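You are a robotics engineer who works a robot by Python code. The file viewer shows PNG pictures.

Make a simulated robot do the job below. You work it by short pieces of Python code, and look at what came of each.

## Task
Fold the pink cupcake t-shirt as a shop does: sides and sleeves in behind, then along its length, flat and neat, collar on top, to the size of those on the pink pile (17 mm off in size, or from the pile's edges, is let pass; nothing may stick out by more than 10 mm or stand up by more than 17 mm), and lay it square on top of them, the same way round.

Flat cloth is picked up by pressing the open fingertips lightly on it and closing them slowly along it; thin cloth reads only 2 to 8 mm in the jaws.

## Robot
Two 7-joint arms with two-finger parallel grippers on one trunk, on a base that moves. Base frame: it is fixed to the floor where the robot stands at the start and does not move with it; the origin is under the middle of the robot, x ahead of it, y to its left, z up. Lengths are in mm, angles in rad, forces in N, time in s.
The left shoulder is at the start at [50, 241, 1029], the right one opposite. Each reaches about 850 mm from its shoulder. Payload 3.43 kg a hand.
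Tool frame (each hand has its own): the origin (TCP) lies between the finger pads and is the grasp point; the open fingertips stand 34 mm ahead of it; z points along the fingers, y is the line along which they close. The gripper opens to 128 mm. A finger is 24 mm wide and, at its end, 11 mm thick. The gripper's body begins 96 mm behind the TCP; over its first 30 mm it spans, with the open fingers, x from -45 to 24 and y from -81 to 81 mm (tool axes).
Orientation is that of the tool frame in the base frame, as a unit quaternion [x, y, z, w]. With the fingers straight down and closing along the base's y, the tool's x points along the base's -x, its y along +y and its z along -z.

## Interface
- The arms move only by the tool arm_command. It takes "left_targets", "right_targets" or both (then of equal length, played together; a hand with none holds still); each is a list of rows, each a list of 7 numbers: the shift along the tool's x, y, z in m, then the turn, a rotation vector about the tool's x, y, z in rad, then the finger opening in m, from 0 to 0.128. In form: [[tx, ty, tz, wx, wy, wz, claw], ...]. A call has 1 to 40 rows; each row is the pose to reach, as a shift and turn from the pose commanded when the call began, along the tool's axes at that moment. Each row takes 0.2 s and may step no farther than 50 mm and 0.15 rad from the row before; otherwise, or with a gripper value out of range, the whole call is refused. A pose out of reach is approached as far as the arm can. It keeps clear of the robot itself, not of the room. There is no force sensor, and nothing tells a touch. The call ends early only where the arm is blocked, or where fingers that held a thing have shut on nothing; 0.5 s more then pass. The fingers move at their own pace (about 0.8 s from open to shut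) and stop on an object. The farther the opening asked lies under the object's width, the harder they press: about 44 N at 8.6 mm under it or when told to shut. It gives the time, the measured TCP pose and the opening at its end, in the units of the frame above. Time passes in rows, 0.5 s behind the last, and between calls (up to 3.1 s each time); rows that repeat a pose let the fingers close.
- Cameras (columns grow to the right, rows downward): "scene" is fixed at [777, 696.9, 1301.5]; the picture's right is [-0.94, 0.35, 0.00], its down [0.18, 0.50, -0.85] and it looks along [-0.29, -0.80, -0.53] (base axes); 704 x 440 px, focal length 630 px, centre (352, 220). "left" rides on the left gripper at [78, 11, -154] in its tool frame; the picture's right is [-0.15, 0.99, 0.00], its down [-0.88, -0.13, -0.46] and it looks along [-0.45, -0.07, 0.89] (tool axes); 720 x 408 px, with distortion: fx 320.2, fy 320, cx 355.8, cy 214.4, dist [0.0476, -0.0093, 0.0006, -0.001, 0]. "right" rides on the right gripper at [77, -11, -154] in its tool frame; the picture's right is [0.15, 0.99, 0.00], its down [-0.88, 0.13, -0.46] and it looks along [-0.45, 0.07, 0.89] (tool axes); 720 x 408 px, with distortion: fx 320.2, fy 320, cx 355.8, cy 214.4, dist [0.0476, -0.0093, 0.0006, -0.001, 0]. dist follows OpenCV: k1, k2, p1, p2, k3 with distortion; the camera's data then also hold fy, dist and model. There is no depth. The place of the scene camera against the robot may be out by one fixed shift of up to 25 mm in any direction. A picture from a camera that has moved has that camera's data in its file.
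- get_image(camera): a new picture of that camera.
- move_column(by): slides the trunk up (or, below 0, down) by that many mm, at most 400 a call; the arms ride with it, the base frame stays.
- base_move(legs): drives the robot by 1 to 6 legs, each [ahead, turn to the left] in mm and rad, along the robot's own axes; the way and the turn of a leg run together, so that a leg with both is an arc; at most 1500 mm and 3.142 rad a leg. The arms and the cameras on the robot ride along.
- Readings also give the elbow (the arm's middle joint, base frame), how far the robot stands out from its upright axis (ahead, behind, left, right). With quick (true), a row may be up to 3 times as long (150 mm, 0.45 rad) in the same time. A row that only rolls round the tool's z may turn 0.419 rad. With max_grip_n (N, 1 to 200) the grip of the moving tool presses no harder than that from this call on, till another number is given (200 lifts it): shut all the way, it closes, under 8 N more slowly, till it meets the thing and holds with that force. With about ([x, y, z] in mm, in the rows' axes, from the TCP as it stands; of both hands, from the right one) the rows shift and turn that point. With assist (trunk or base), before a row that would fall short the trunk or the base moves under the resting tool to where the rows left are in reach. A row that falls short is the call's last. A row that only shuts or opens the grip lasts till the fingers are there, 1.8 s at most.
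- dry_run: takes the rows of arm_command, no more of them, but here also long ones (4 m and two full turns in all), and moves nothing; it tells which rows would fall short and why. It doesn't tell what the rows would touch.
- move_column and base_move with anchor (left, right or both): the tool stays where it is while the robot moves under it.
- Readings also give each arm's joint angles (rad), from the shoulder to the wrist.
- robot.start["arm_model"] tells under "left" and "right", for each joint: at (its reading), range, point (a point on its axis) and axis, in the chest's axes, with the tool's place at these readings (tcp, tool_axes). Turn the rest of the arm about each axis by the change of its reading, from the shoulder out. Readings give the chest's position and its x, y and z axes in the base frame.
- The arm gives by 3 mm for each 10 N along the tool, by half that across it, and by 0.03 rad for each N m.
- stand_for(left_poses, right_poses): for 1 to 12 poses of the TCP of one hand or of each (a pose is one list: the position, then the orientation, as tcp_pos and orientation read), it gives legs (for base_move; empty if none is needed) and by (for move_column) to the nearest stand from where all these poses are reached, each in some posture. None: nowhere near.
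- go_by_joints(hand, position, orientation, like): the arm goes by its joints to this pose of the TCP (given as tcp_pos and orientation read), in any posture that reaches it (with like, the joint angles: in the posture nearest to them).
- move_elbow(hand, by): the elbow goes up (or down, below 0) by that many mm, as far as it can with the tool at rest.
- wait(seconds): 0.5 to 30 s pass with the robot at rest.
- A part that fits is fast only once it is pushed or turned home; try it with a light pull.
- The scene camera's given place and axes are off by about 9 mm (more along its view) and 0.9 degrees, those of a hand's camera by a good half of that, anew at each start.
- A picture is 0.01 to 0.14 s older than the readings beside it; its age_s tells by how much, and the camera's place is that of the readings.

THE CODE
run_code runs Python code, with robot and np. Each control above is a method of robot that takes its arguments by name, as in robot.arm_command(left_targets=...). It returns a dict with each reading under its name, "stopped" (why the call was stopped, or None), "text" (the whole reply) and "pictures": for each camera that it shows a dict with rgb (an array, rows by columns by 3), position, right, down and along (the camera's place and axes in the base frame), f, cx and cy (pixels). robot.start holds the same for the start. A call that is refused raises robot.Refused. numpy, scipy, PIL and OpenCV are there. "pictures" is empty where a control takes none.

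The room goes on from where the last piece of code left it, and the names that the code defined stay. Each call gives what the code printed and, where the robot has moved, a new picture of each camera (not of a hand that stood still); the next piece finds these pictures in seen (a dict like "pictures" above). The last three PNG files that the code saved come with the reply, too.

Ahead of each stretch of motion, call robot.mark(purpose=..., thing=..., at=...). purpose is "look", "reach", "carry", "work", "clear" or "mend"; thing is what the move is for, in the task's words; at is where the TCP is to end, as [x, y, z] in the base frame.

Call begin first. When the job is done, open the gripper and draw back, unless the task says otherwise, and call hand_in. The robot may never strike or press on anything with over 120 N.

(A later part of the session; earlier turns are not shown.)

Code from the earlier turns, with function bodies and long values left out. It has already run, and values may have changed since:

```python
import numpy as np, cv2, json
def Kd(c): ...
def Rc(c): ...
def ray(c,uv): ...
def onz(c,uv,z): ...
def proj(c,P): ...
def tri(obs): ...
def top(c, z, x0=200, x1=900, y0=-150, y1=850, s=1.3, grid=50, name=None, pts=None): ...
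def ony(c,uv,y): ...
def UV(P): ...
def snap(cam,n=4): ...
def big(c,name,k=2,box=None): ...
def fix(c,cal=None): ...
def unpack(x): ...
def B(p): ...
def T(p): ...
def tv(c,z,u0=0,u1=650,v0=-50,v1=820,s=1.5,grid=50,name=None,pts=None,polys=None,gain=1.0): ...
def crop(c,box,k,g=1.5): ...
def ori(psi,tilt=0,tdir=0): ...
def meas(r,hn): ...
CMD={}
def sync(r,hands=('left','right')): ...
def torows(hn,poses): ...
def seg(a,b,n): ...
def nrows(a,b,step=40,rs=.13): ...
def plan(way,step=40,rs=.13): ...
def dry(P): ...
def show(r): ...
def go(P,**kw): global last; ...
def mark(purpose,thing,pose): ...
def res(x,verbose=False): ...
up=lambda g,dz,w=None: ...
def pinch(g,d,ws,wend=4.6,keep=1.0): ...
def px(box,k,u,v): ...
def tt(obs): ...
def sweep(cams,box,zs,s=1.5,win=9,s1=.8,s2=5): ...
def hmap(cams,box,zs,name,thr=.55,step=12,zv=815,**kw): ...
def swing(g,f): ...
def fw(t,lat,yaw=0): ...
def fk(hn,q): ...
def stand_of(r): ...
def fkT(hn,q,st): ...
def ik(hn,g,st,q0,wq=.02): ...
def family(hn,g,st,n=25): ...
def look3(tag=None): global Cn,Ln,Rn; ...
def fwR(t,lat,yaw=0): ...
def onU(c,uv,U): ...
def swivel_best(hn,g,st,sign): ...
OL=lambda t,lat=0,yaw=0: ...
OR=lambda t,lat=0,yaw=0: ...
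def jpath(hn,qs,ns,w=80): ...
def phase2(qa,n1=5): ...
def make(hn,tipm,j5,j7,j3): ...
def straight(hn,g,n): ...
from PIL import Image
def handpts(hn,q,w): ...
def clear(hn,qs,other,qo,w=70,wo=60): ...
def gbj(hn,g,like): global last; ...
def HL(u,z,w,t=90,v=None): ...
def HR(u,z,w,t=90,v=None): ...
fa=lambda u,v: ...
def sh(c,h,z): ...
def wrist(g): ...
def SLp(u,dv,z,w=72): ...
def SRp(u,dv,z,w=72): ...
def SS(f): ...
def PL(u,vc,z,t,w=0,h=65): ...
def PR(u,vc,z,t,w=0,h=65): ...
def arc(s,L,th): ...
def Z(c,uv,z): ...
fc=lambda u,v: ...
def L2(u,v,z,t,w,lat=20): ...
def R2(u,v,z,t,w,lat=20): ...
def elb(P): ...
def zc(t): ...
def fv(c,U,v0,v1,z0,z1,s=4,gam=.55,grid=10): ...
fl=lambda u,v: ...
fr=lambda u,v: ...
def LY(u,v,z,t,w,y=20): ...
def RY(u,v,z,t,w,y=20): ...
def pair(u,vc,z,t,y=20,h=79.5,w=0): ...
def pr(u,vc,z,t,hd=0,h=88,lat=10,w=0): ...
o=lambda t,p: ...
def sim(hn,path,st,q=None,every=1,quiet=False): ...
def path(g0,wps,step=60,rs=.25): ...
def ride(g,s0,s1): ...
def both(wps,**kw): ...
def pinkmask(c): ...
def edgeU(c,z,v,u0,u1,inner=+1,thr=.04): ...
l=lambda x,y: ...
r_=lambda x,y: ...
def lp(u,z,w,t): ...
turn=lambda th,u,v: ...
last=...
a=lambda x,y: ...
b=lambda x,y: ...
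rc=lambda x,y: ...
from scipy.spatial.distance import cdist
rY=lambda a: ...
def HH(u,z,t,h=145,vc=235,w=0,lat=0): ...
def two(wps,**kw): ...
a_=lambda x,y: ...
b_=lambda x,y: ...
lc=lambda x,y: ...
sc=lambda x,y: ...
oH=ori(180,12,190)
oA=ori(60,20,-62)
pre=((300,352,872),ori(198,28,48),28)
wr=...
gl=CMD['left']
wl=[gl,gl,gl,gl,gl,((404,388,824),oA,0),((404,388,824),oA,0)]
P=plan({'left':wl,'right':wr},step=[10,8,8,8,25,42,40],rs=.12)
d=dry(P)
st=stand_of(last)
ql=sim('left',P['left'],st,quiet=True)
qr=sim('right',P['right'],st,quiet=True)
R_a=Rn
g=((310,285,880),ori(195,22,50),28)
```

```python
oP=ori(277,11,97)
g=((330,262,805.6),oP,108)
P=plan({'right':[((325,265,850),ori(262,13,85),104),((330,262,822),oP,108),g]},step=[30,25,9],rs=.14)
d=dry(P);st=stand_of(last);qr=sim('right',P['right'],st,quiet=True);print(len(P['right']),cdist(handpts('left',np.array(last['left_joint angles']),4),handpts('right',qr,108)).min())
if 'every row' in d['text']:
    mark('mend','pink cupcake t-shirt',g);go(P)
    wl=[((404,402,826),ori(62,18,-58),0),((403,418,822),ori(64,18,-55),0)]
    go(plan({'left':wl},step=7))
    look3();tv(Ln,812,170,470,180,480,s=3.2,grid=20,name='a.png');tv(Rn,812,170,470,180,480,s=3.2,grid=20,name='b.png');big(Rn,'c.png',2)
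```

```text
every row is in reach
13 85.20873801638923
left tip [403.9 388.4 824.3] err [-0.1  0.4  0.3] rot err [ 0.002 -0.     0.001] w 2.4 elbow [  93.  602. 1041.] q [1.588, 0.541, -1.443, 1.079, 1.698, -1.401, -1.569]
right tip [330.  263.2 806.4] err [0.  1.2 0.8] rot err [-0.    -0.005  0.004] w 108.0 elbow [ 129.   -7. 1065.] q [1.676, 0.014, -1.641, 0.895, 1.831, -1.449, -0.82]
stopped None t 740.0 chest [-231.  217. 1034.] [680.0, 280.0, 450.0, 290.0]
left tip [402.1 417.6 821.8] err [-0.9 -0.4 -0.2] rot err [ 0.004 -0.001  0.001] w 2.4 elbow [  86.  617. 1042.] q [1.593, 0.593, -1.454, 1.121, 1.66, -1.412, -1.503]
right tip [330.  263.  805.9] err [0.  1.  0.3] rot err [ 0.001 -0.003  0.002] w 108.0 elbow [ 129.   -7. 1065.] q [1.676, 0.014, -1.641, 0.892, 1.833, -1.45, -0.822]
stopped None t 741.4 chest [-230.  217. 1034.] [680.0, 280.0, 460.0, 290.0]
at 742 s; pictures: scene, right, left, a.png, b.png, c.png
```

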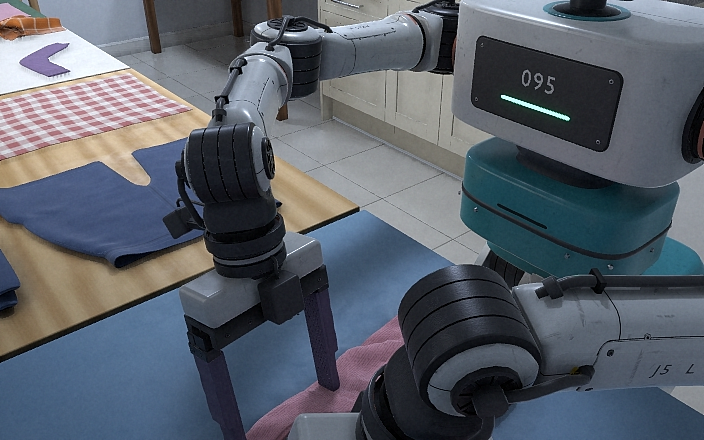

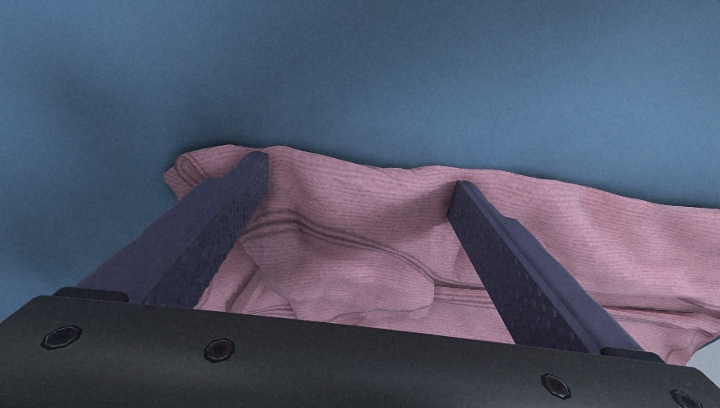

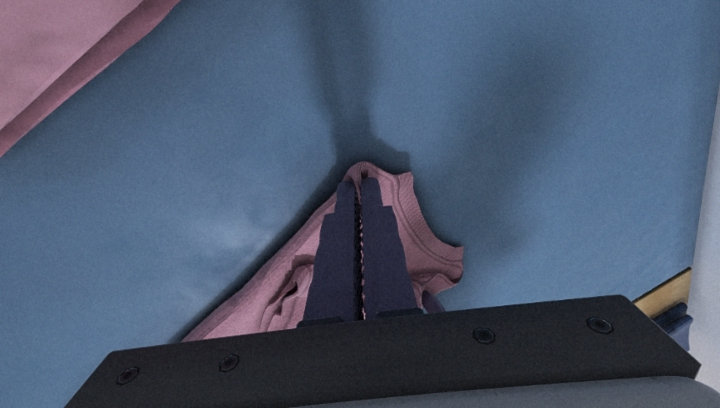

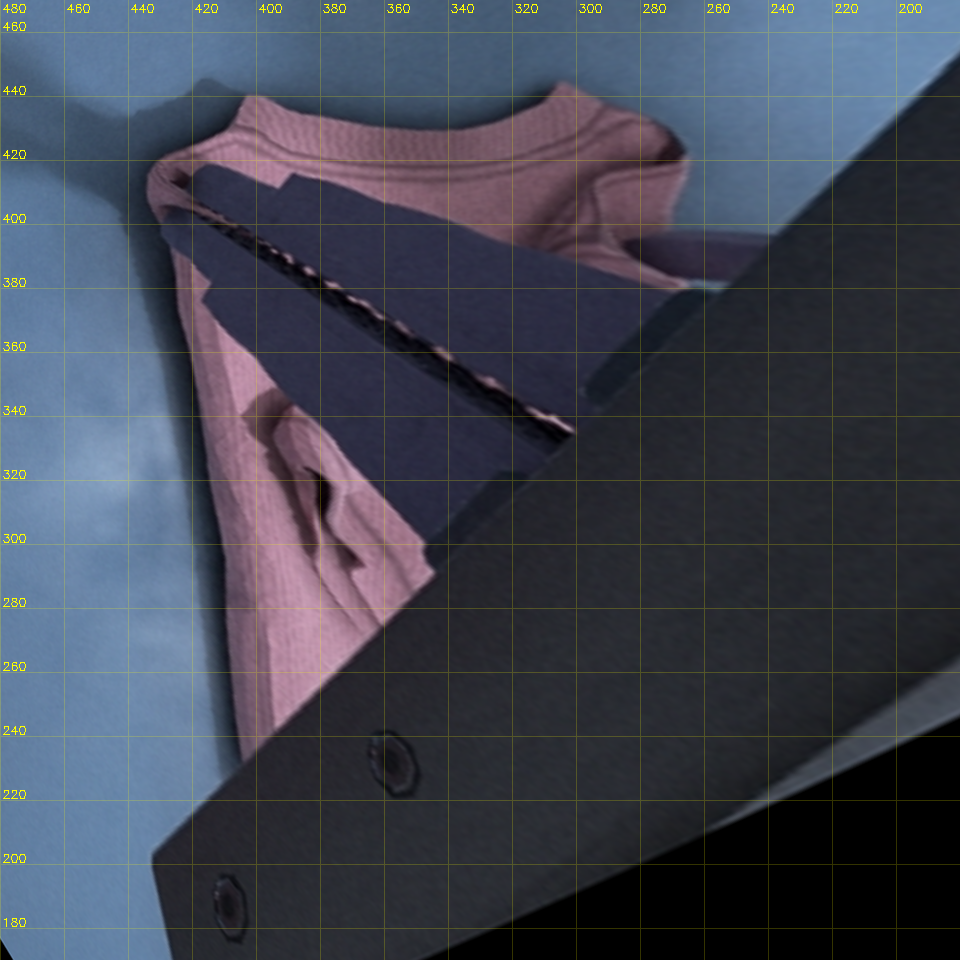

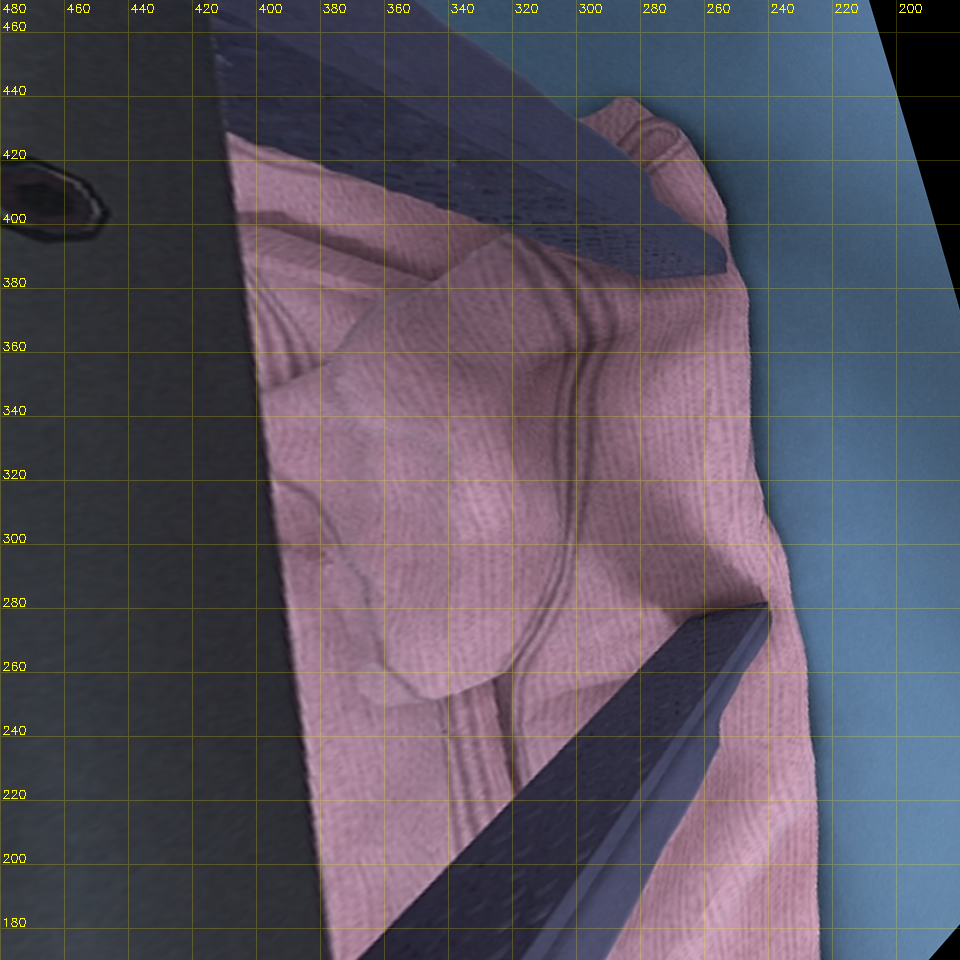

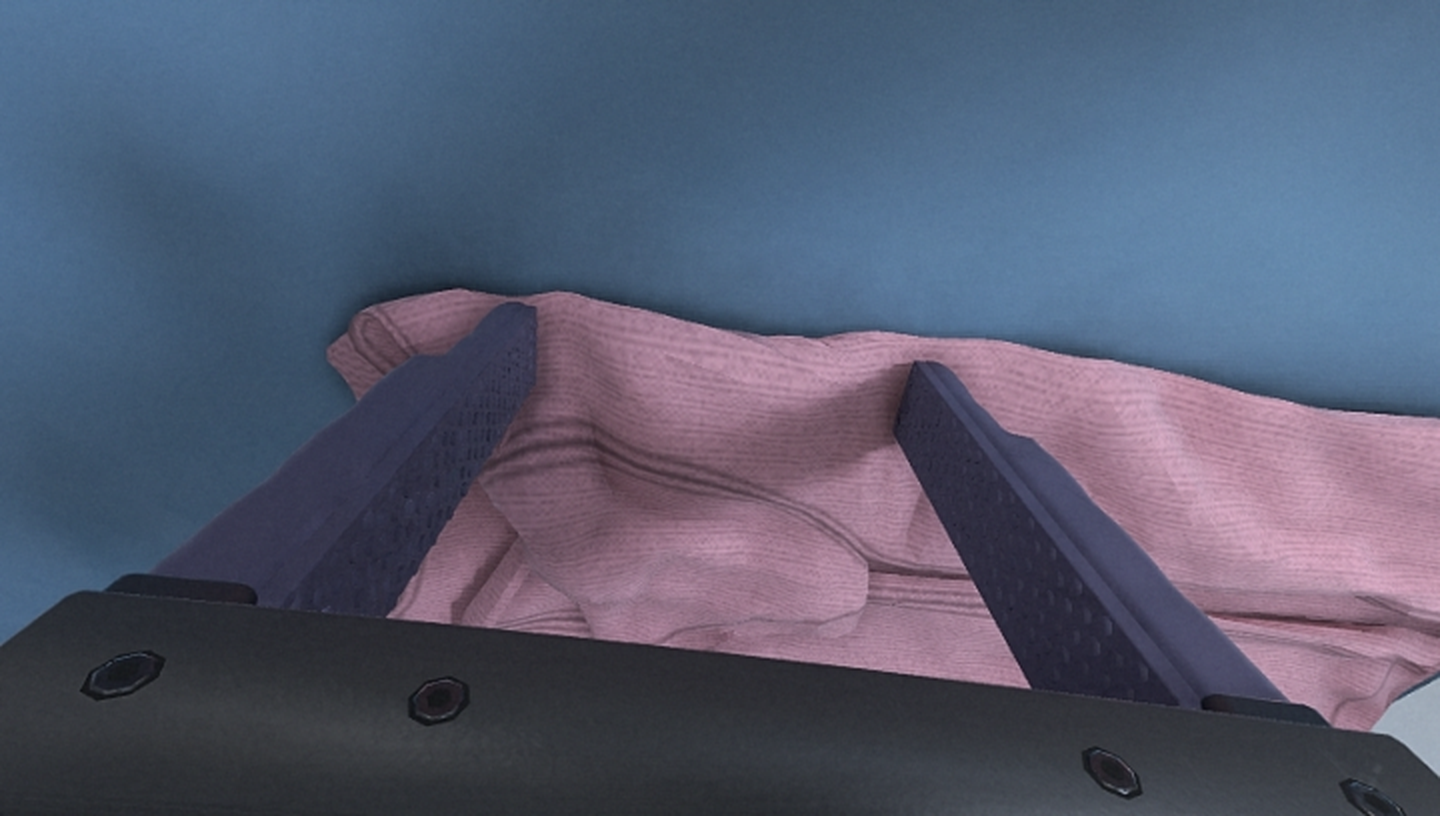

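```python
import inspect
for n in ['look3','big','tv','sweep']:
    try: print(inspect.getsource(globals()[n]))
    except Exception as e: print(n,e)
Ln,Rn,Cn=look3() if look3.__code__.co_argcount==0 and False else (None,None,None)
r=look3()
print(type(r))
```

```text
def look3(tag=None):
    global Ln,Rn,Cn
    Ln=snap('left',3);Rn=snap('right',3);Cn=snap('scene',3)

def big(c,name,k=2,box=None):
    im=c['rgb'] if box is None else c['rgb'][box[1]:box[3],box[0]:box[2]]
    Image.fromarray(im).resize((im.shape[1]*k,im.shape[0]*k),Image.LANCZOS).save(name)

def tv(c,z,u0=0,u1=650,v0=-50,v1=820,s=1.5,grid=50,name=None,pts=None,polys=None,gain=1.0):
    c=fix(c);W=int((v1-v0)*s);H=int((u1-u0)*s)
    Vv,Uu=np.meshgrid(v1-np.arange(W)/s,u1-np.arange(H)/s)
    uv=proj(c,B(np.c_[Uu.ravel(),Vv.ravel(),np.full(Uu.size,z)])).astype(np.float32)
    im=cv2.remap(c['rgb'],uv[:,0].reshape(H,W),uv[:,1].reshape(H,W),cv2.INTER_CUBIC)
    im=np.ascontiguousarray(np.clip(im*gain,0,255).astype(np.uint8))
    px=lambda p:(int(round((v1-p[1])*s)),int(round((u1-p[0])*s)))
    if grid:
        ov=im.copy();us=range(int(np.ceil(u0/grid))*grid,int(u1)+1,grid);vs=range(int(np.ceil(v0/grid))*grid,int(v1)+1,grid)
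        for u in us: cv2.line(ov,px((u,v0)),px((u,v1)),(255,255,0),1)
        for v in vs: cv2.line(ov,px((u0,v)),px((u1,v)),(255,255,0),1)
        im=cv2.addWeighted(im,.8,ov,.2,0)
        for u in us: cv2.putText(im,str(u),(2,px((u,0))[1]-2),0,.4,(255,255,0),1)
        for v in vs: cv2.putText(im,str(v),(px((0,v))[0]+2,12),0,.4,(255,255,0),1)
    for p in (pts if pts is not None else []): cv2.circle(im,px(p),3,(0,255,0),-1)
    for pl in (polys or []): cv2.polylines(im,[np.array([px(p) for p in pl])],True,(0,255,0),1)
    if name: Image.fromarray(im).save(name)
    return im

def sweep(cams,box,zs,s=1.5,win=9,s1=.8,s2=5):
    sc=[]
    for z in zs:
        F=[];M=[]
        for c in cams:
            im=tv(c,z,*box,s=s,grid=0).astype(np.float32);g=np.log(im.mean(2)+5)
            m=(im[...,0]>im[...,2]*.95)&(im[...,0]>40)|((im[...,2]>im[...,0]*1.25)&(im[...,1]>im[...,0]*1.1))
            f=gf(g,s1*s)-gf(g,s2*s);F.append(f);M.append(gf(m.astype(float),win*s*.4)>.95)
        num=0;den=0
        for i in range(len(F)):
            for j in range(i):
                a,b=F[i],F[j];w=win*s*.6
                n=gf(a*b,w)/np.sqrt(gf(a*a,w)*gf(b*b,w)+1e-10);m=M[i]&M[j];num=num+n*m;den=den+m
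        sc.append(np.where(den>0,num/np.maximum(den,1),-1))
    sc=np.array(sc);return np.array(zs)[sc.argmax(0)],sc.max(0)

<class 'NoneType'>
at 742 s; pictures: none, as the robot has not moved
```

```python
look3()
big(Ln,'l.png',2);big(Rn,'r.png',2)
tv(Cn,812,-60,520,100,560,s=2,grid=20,name='c.png')
show(last)
```

```text
left tip [402.1 417.6 821.8] err [-0.9 -0.4 -0.2] rot err [ 0.004 -0.001  0.001] w 2.4 elbow [  86.  617. 1042.] q [1.593, 0.593, -1.454, 1.121, 1.66, -1.412, -1.503]
right tip [330.  263.  805.9] err [0.  1.  0.3] rot err [ 0.001 -0.003  0.002] w 108.0 elbow [ 129.   -7. 1065.] q [1.676, 0.014, -1.641, 0.892, 1.833, -1.45, -0.822]
stopped None t 741.4 chest [-230.  217. 1034.] [680.0, 280.0, 460.0, 290.0]
at 742 s; pictures: l.png, r.png, c.png
```

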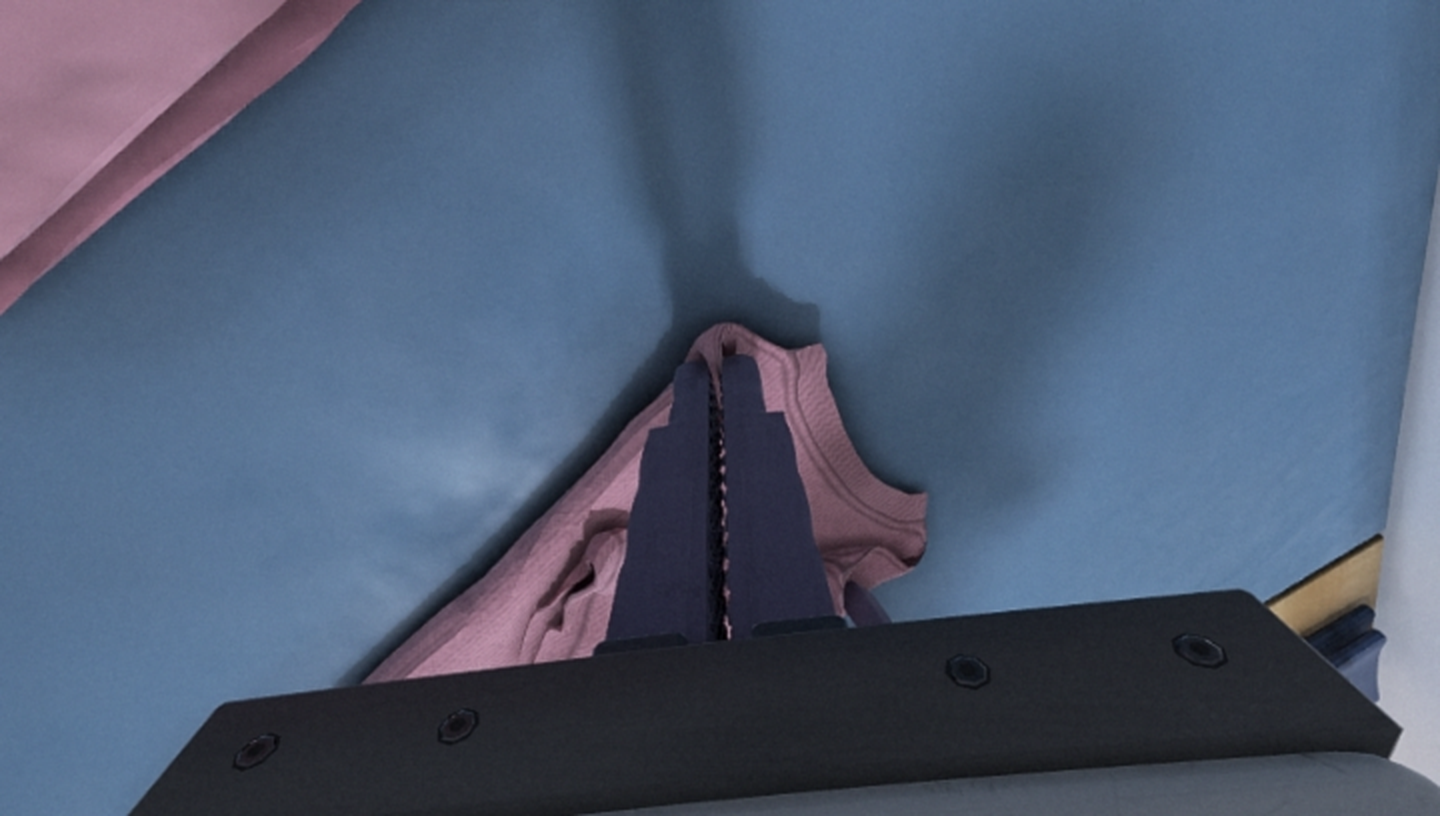

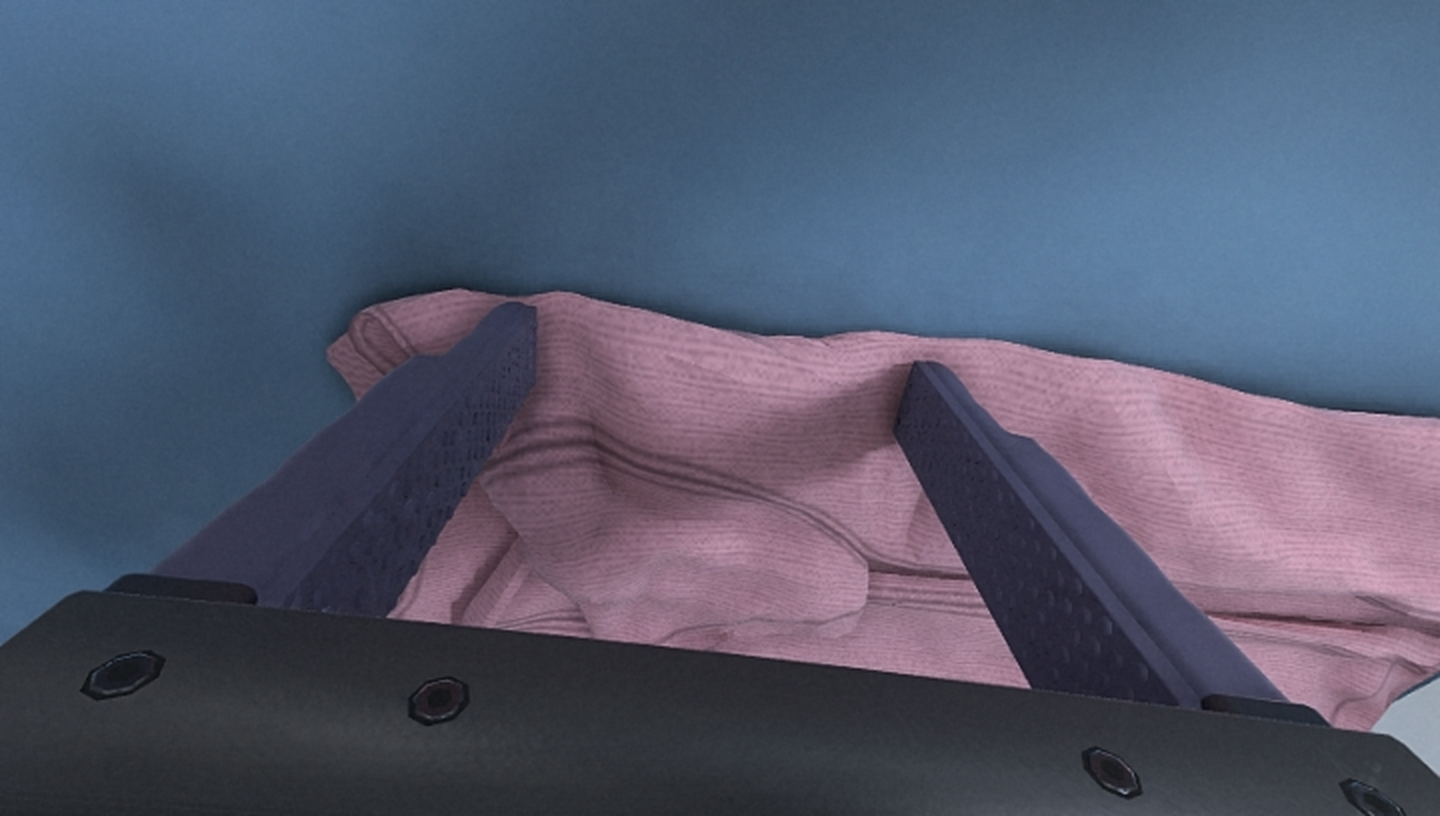

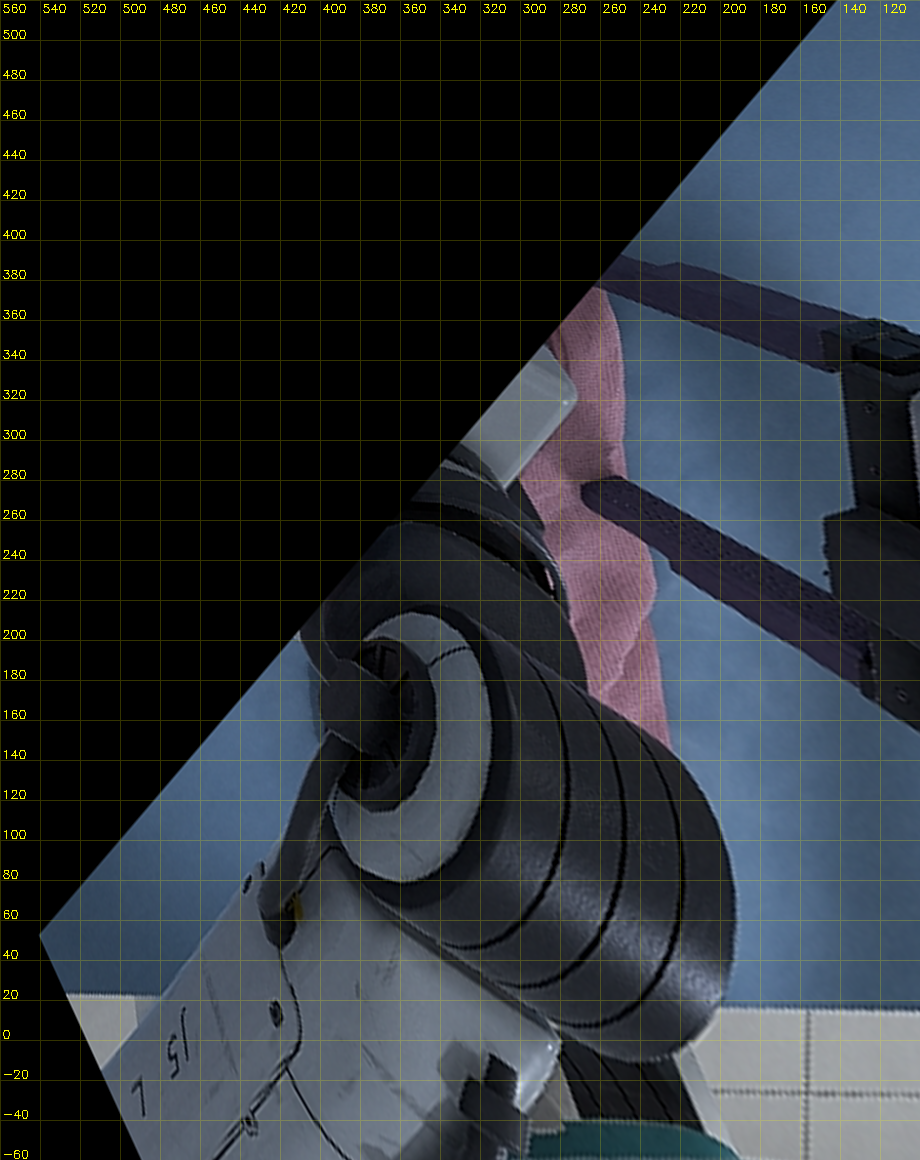

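```python
R_=ori(64,18,-55)
a=np.radians(-26);d=np.array([np.cos(a),np.sin(a),0])
yax=R_.apply([0,1,0]);print(yax, d)
yd=yax*np.sign(yax@d)
g0=(np.array([402.5,414,815.5]),R_,0)
PLs=[g0]
for w in (10,18,26):
    PLs.append((g0[0]+yd*(w-3)/2,R_,w))
p=PLs[-1][0]
PLs+= [(p+d*4+[0,0,3],R_,28),(p+d*7+[0,0,12],R_,30),(p+d*7+[0,0,35],R_,30)]
mark('clear','pink cupcake t-shirt',PLs[-1])
r=go({'left':PLs})
look3();big(Ln,'l.png',2);big(Rn,'r.png',2)
```

```text
[ 0.874241   -0.40330576  0.27027235] [ 0.89879405 -0.43837115  0.        ]
left tip [418.5 406.3 853.2] err [-0.4 -0.  -0.4] rot err [0.005 0.001 0.001] w 30.3 elbow [  99.  590. 1060.] q [1.66, 0.497, -1.461, 0.972, 1.693, -1.464, -1.546]
right tip [329.9 262.9 805.7] err [-0.1  0.9  0.1] rot err [-0.002 -0.003  0.002] w 108.0 elbow [ 129.   -7. 1065.] q [1.679, 0.012, -1.644, 0.892, 1.838, -1.45, -0.822]
stopped None t 743.5 chest [-230.  217. 1033.] [690.0, 280.0, 440.0, 290.0]
at 743 s; pictures: scene, left, l.png, r.png
```

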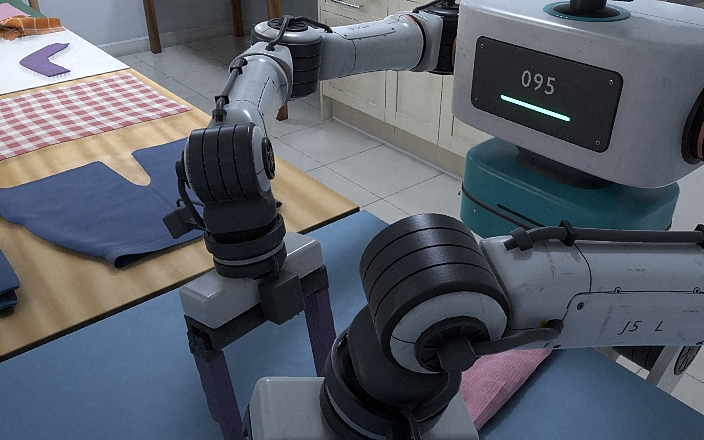

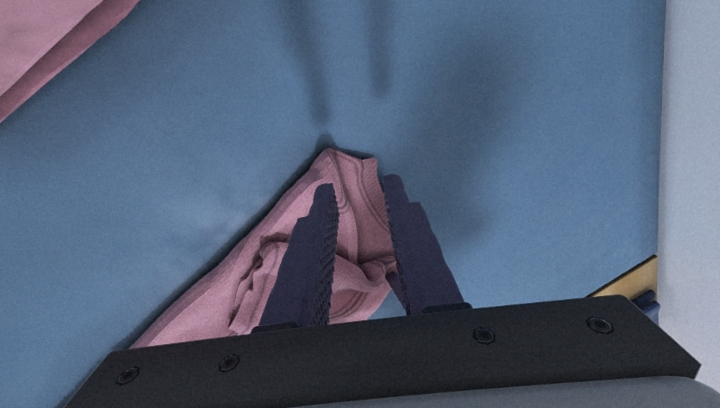

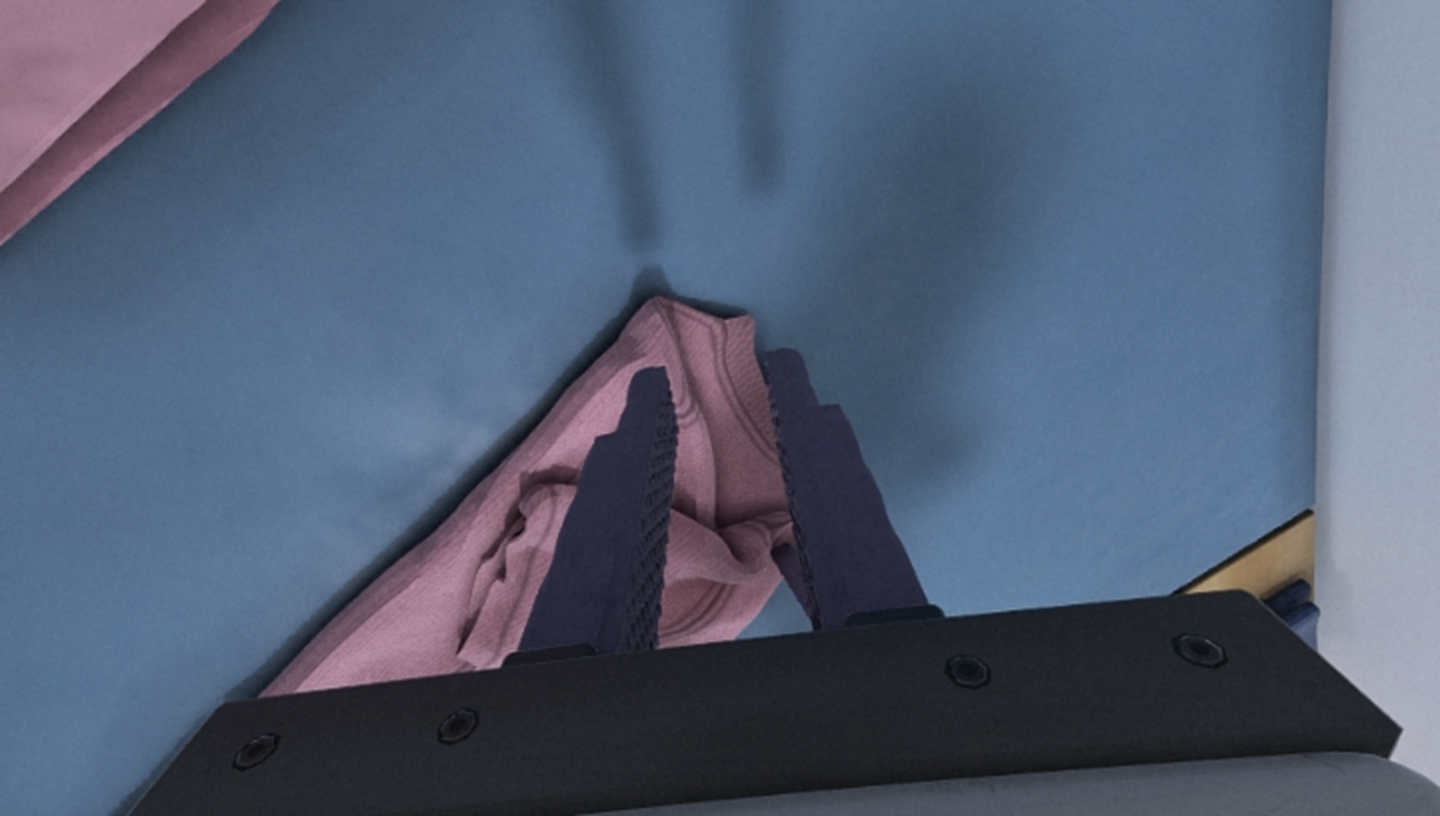

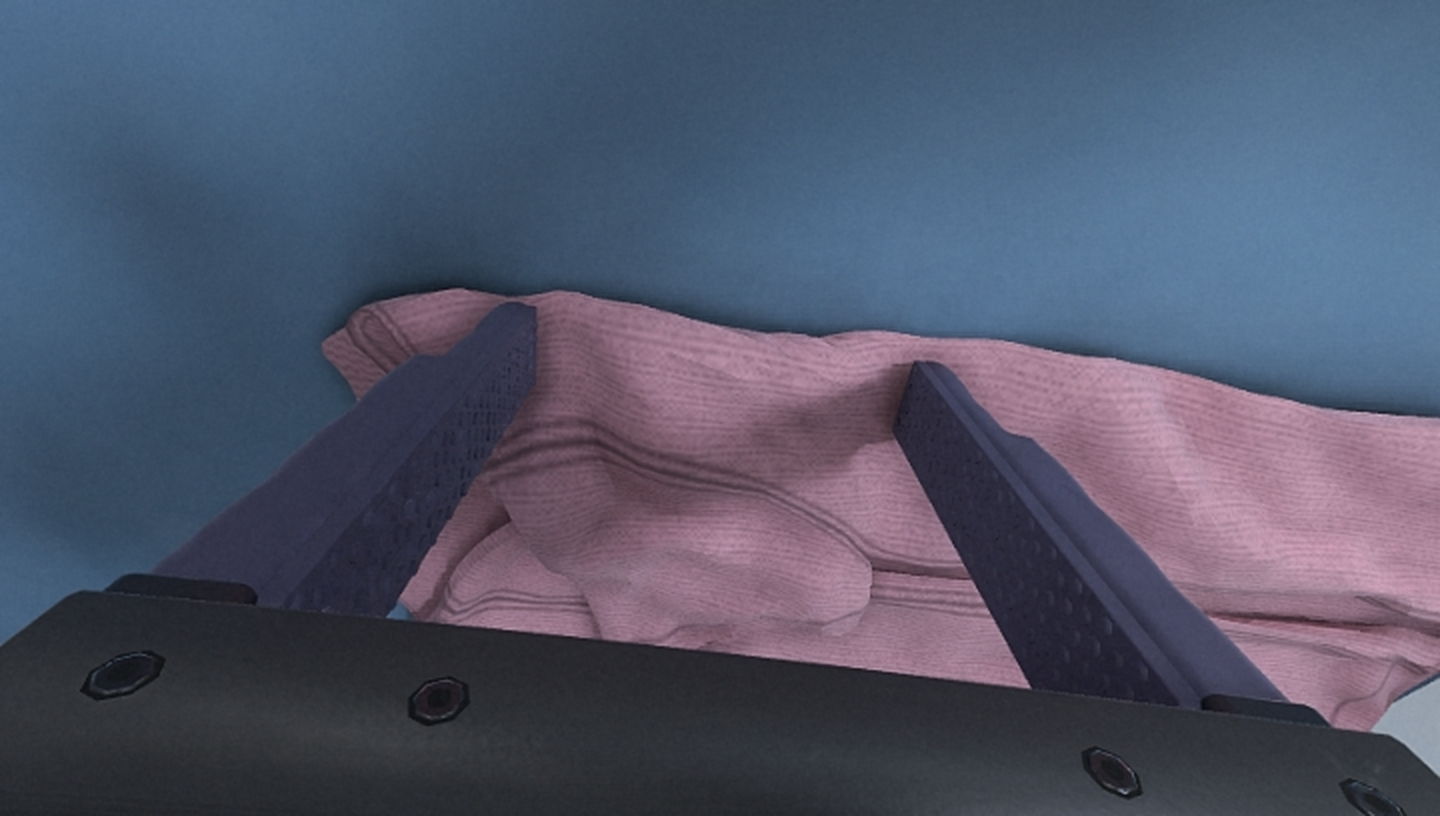

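```python
gl=(np.array([330,450,935.]),ori(85,0,0),100); gr=(np.array([290,190,935.]),ori(277,0,0),108)
P=plan({'left':[up(CMD['left'],15,50),gl],'right':[up(CMD['right'],25),gr]},step=40)
d=dry(P)
if 'every row' in d['text']:
    mark('clear','pink cupcake t-shirt',gr)
    r=go(P)
    look3()
    box=(-40,500,150,520)
    a=tv(Ln,812,*box,s=2,grid=20);b=tv(Rn,812,*box,s=2,grid=20)
    Image.fromarray(np.hstack([a,b])).save('t.png')
    tv(Cn,808,*box,s=2,grid=20,name='c.png')
```

```text
every row is in reach
left tip [330.  450.8 935.5] err [0.  0.8 0.5] rot err [-0.001 -0.003  0.004] w 99.5 elbow [  83.  599. 1119.] q [1.88, 0.529, -1.539, 1.115, 1.731, -1.852, -1.045]
right tip [290.1 191.1 935.7] err [0.1 1.1 0.7] rot err [-0.  0. -0.] w 108.0 elbow [ 109.  -42. 1148.] q [1.955, 0.126, -1.63, 1.077, 1.913, -1.742, -0.719]
stopped None t 745.1 chest [-230.  217. 1033.] [630.0, 280.0, 440.0, 320.0]
at 745 s; pictures: scene, right, left, t.png, c.png
```

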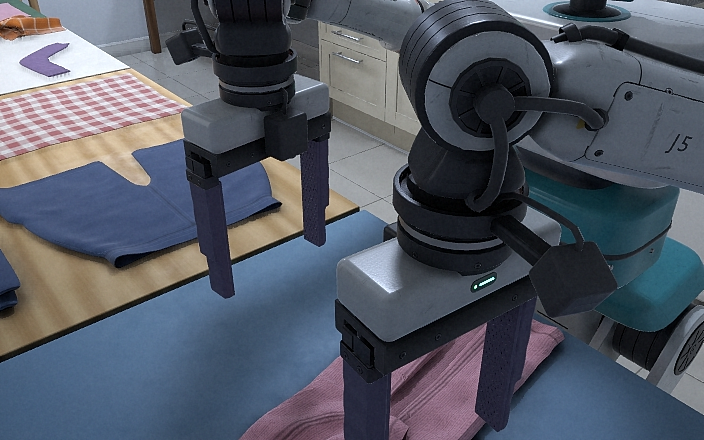

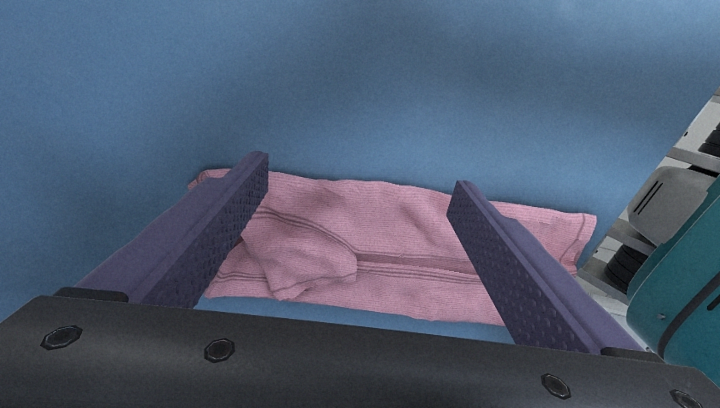

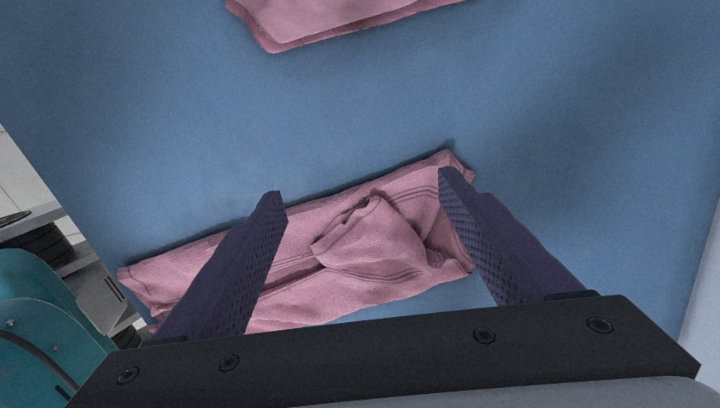

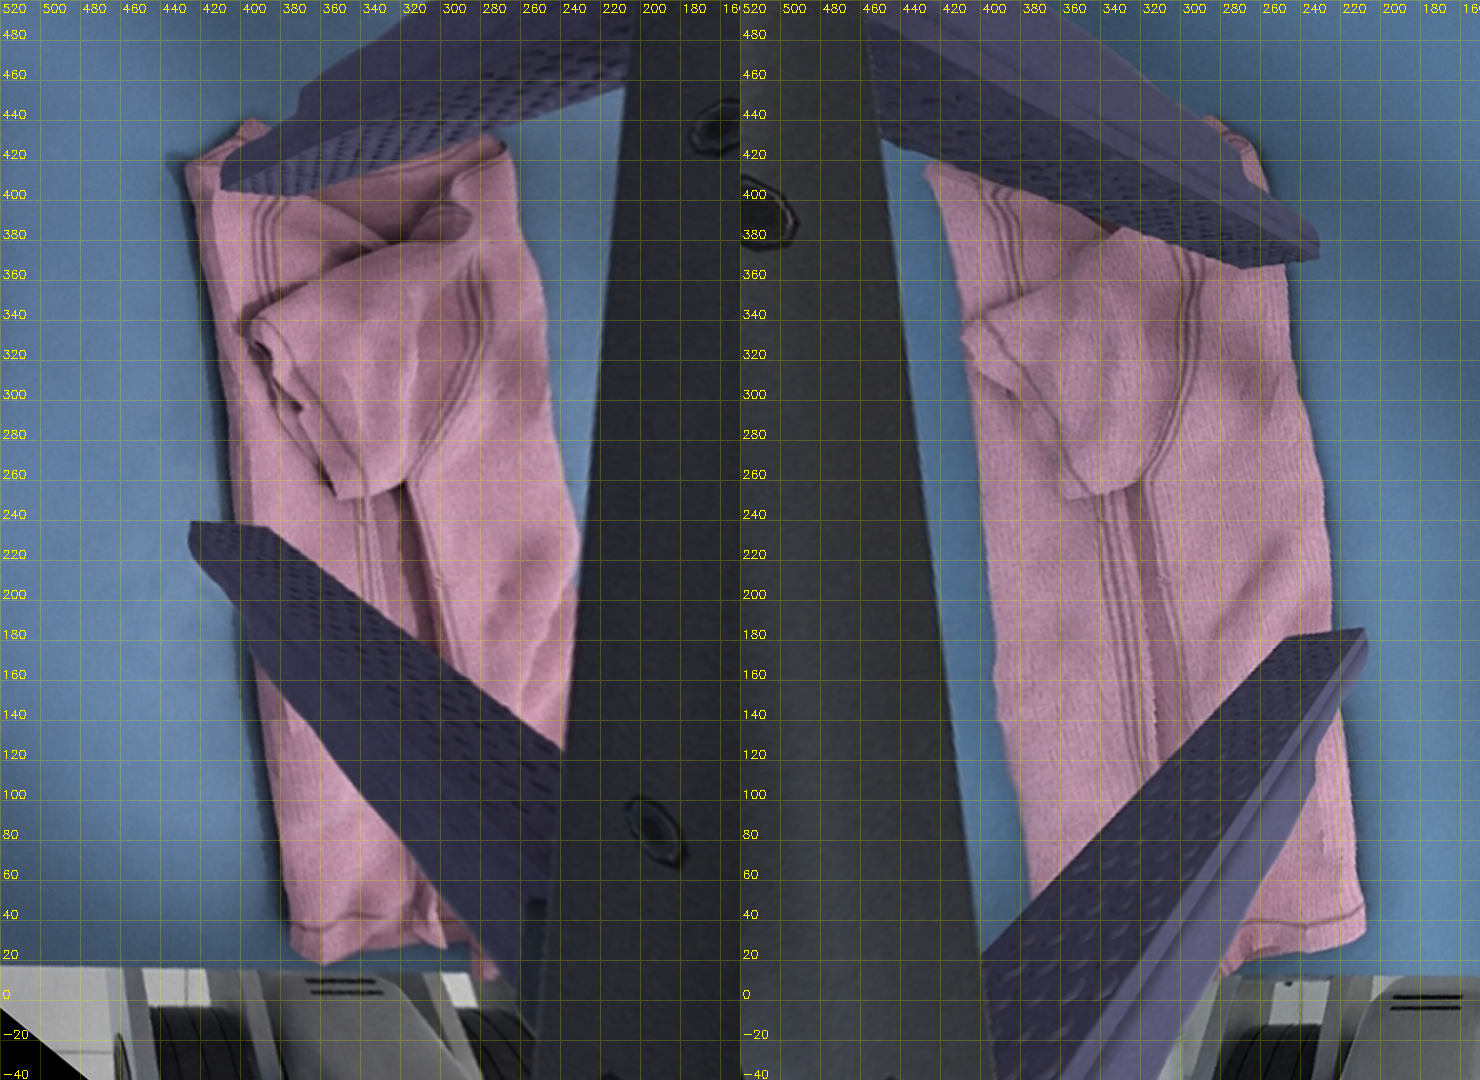

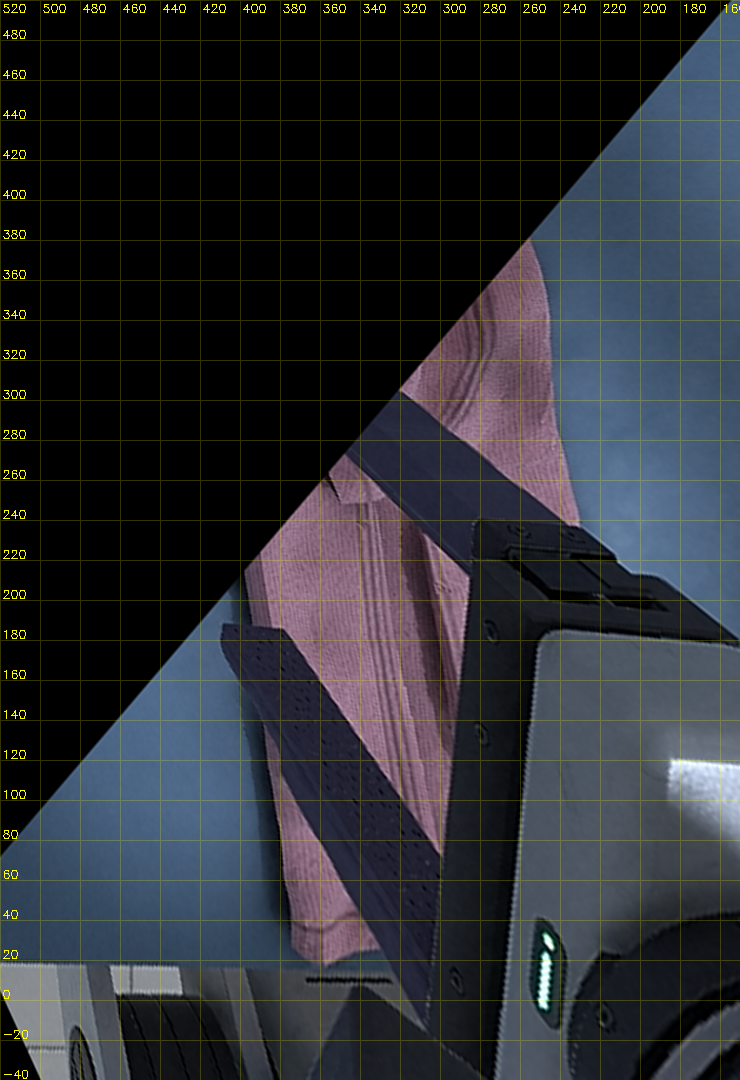

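```python
hmap([Ln,Rn],(160,450,210,450),np.arange(802,845,1.),'h.png',zv=815,step=12,thr=.55)
big(Ln,'l.png',5,(280,130,500,320));big(Rn,'r.png',5,(170,150,420,320))
```

```text
at 745 s; pictures: h.png, l.png, r.png
```

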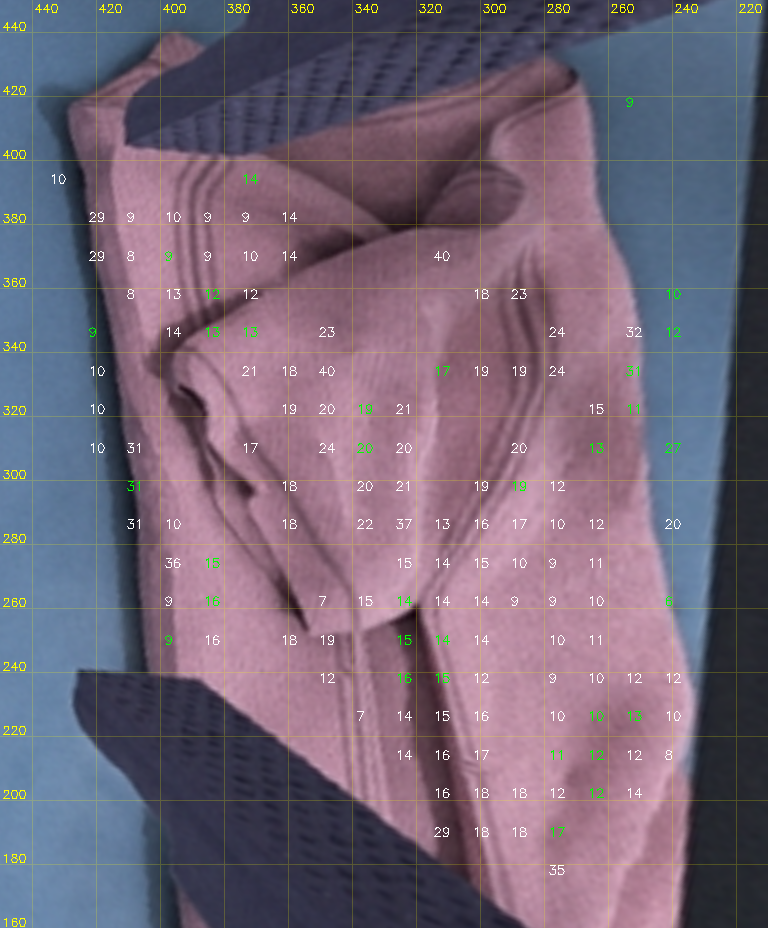

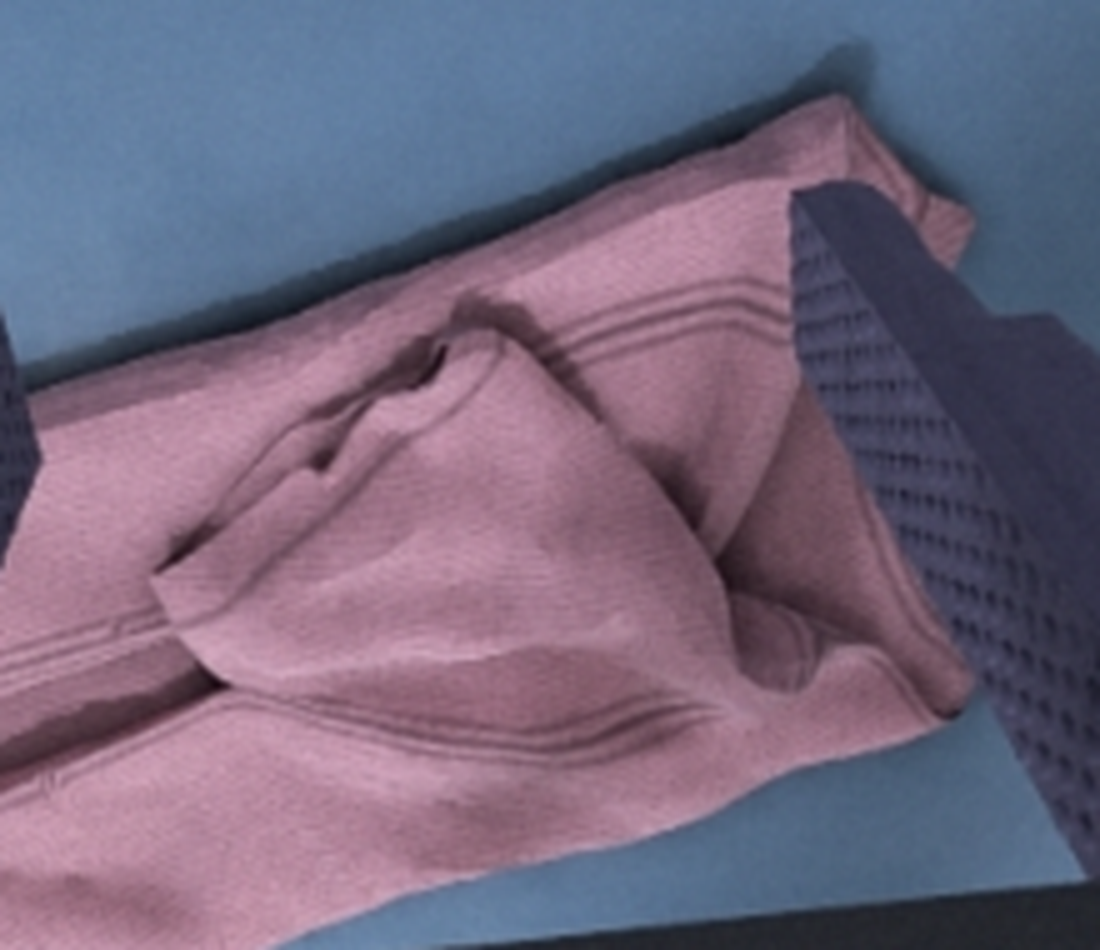

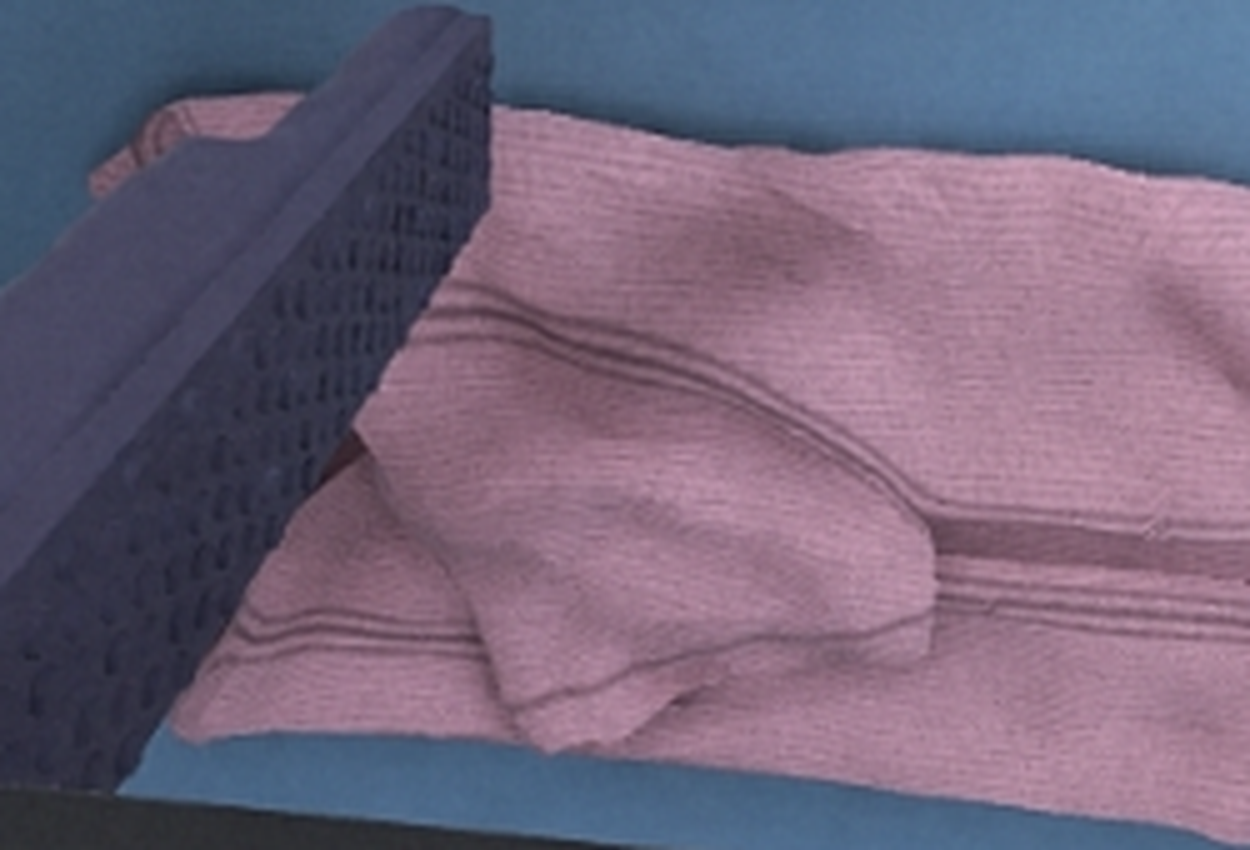

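```python
gl=(np.array([75,297,862.]),ori(187.7),112); gr=(np.array([322,266,850.]),ori(277.7),108)
P=plan({'left':[(np.array([170,375,915.]),ori(145),108),gl],'right':[(np.array([305,215,905.]),ori(277.5),108),gr]},step=40)
print(len(P['left']));elb(P)
d=dry(P)
if 'every row' in d['text']:
    mark('reach','pink cupcake t-shirt',gl)
    r=go(P)
    look3()
    tv(Ln,805,-40,200,170,420,s=4,grid=20,name='t.png')
    tv(Rn,808,150,480,200,460,s=3,grid=20,name='t2.png')
```

```text
15
[(609, 522), (618, 505), (625, 488), (631, 471), (636, 455), (639, 439), (642, 423), (644, 407), (644, 392), (641, 377), (635, 364), (629, 351), (620, 339), (609, 328), (597, 319)]
every row is in reach
left tip [ 74.5 297.  862.2] err [-0.5  0.   0.2] rot err [ 0.004 -0.    -0.   ] w 112.5 elbow [  70.  596. 1152.] q [2.018, 0.518, -1.644, 2.175, 1.976, -1.484, 1.752]
right tip [322.1 266.9 849.6] err [ 0.1  0.9 -0.4] rot err [-0.003  0.003 -0.002] w 108.0 elbow [ 116.   51. 1094.] q [1.782, -0.175, -1.674, 0.696, 1.812, -1.644, -0.829]
stopped None t 748.6 chest [-230.  217. 1032.] [620.0, 280.0, 440.0, 300.0]
at 749 s; pictures: scene, right, left, t.png, t2.png
```

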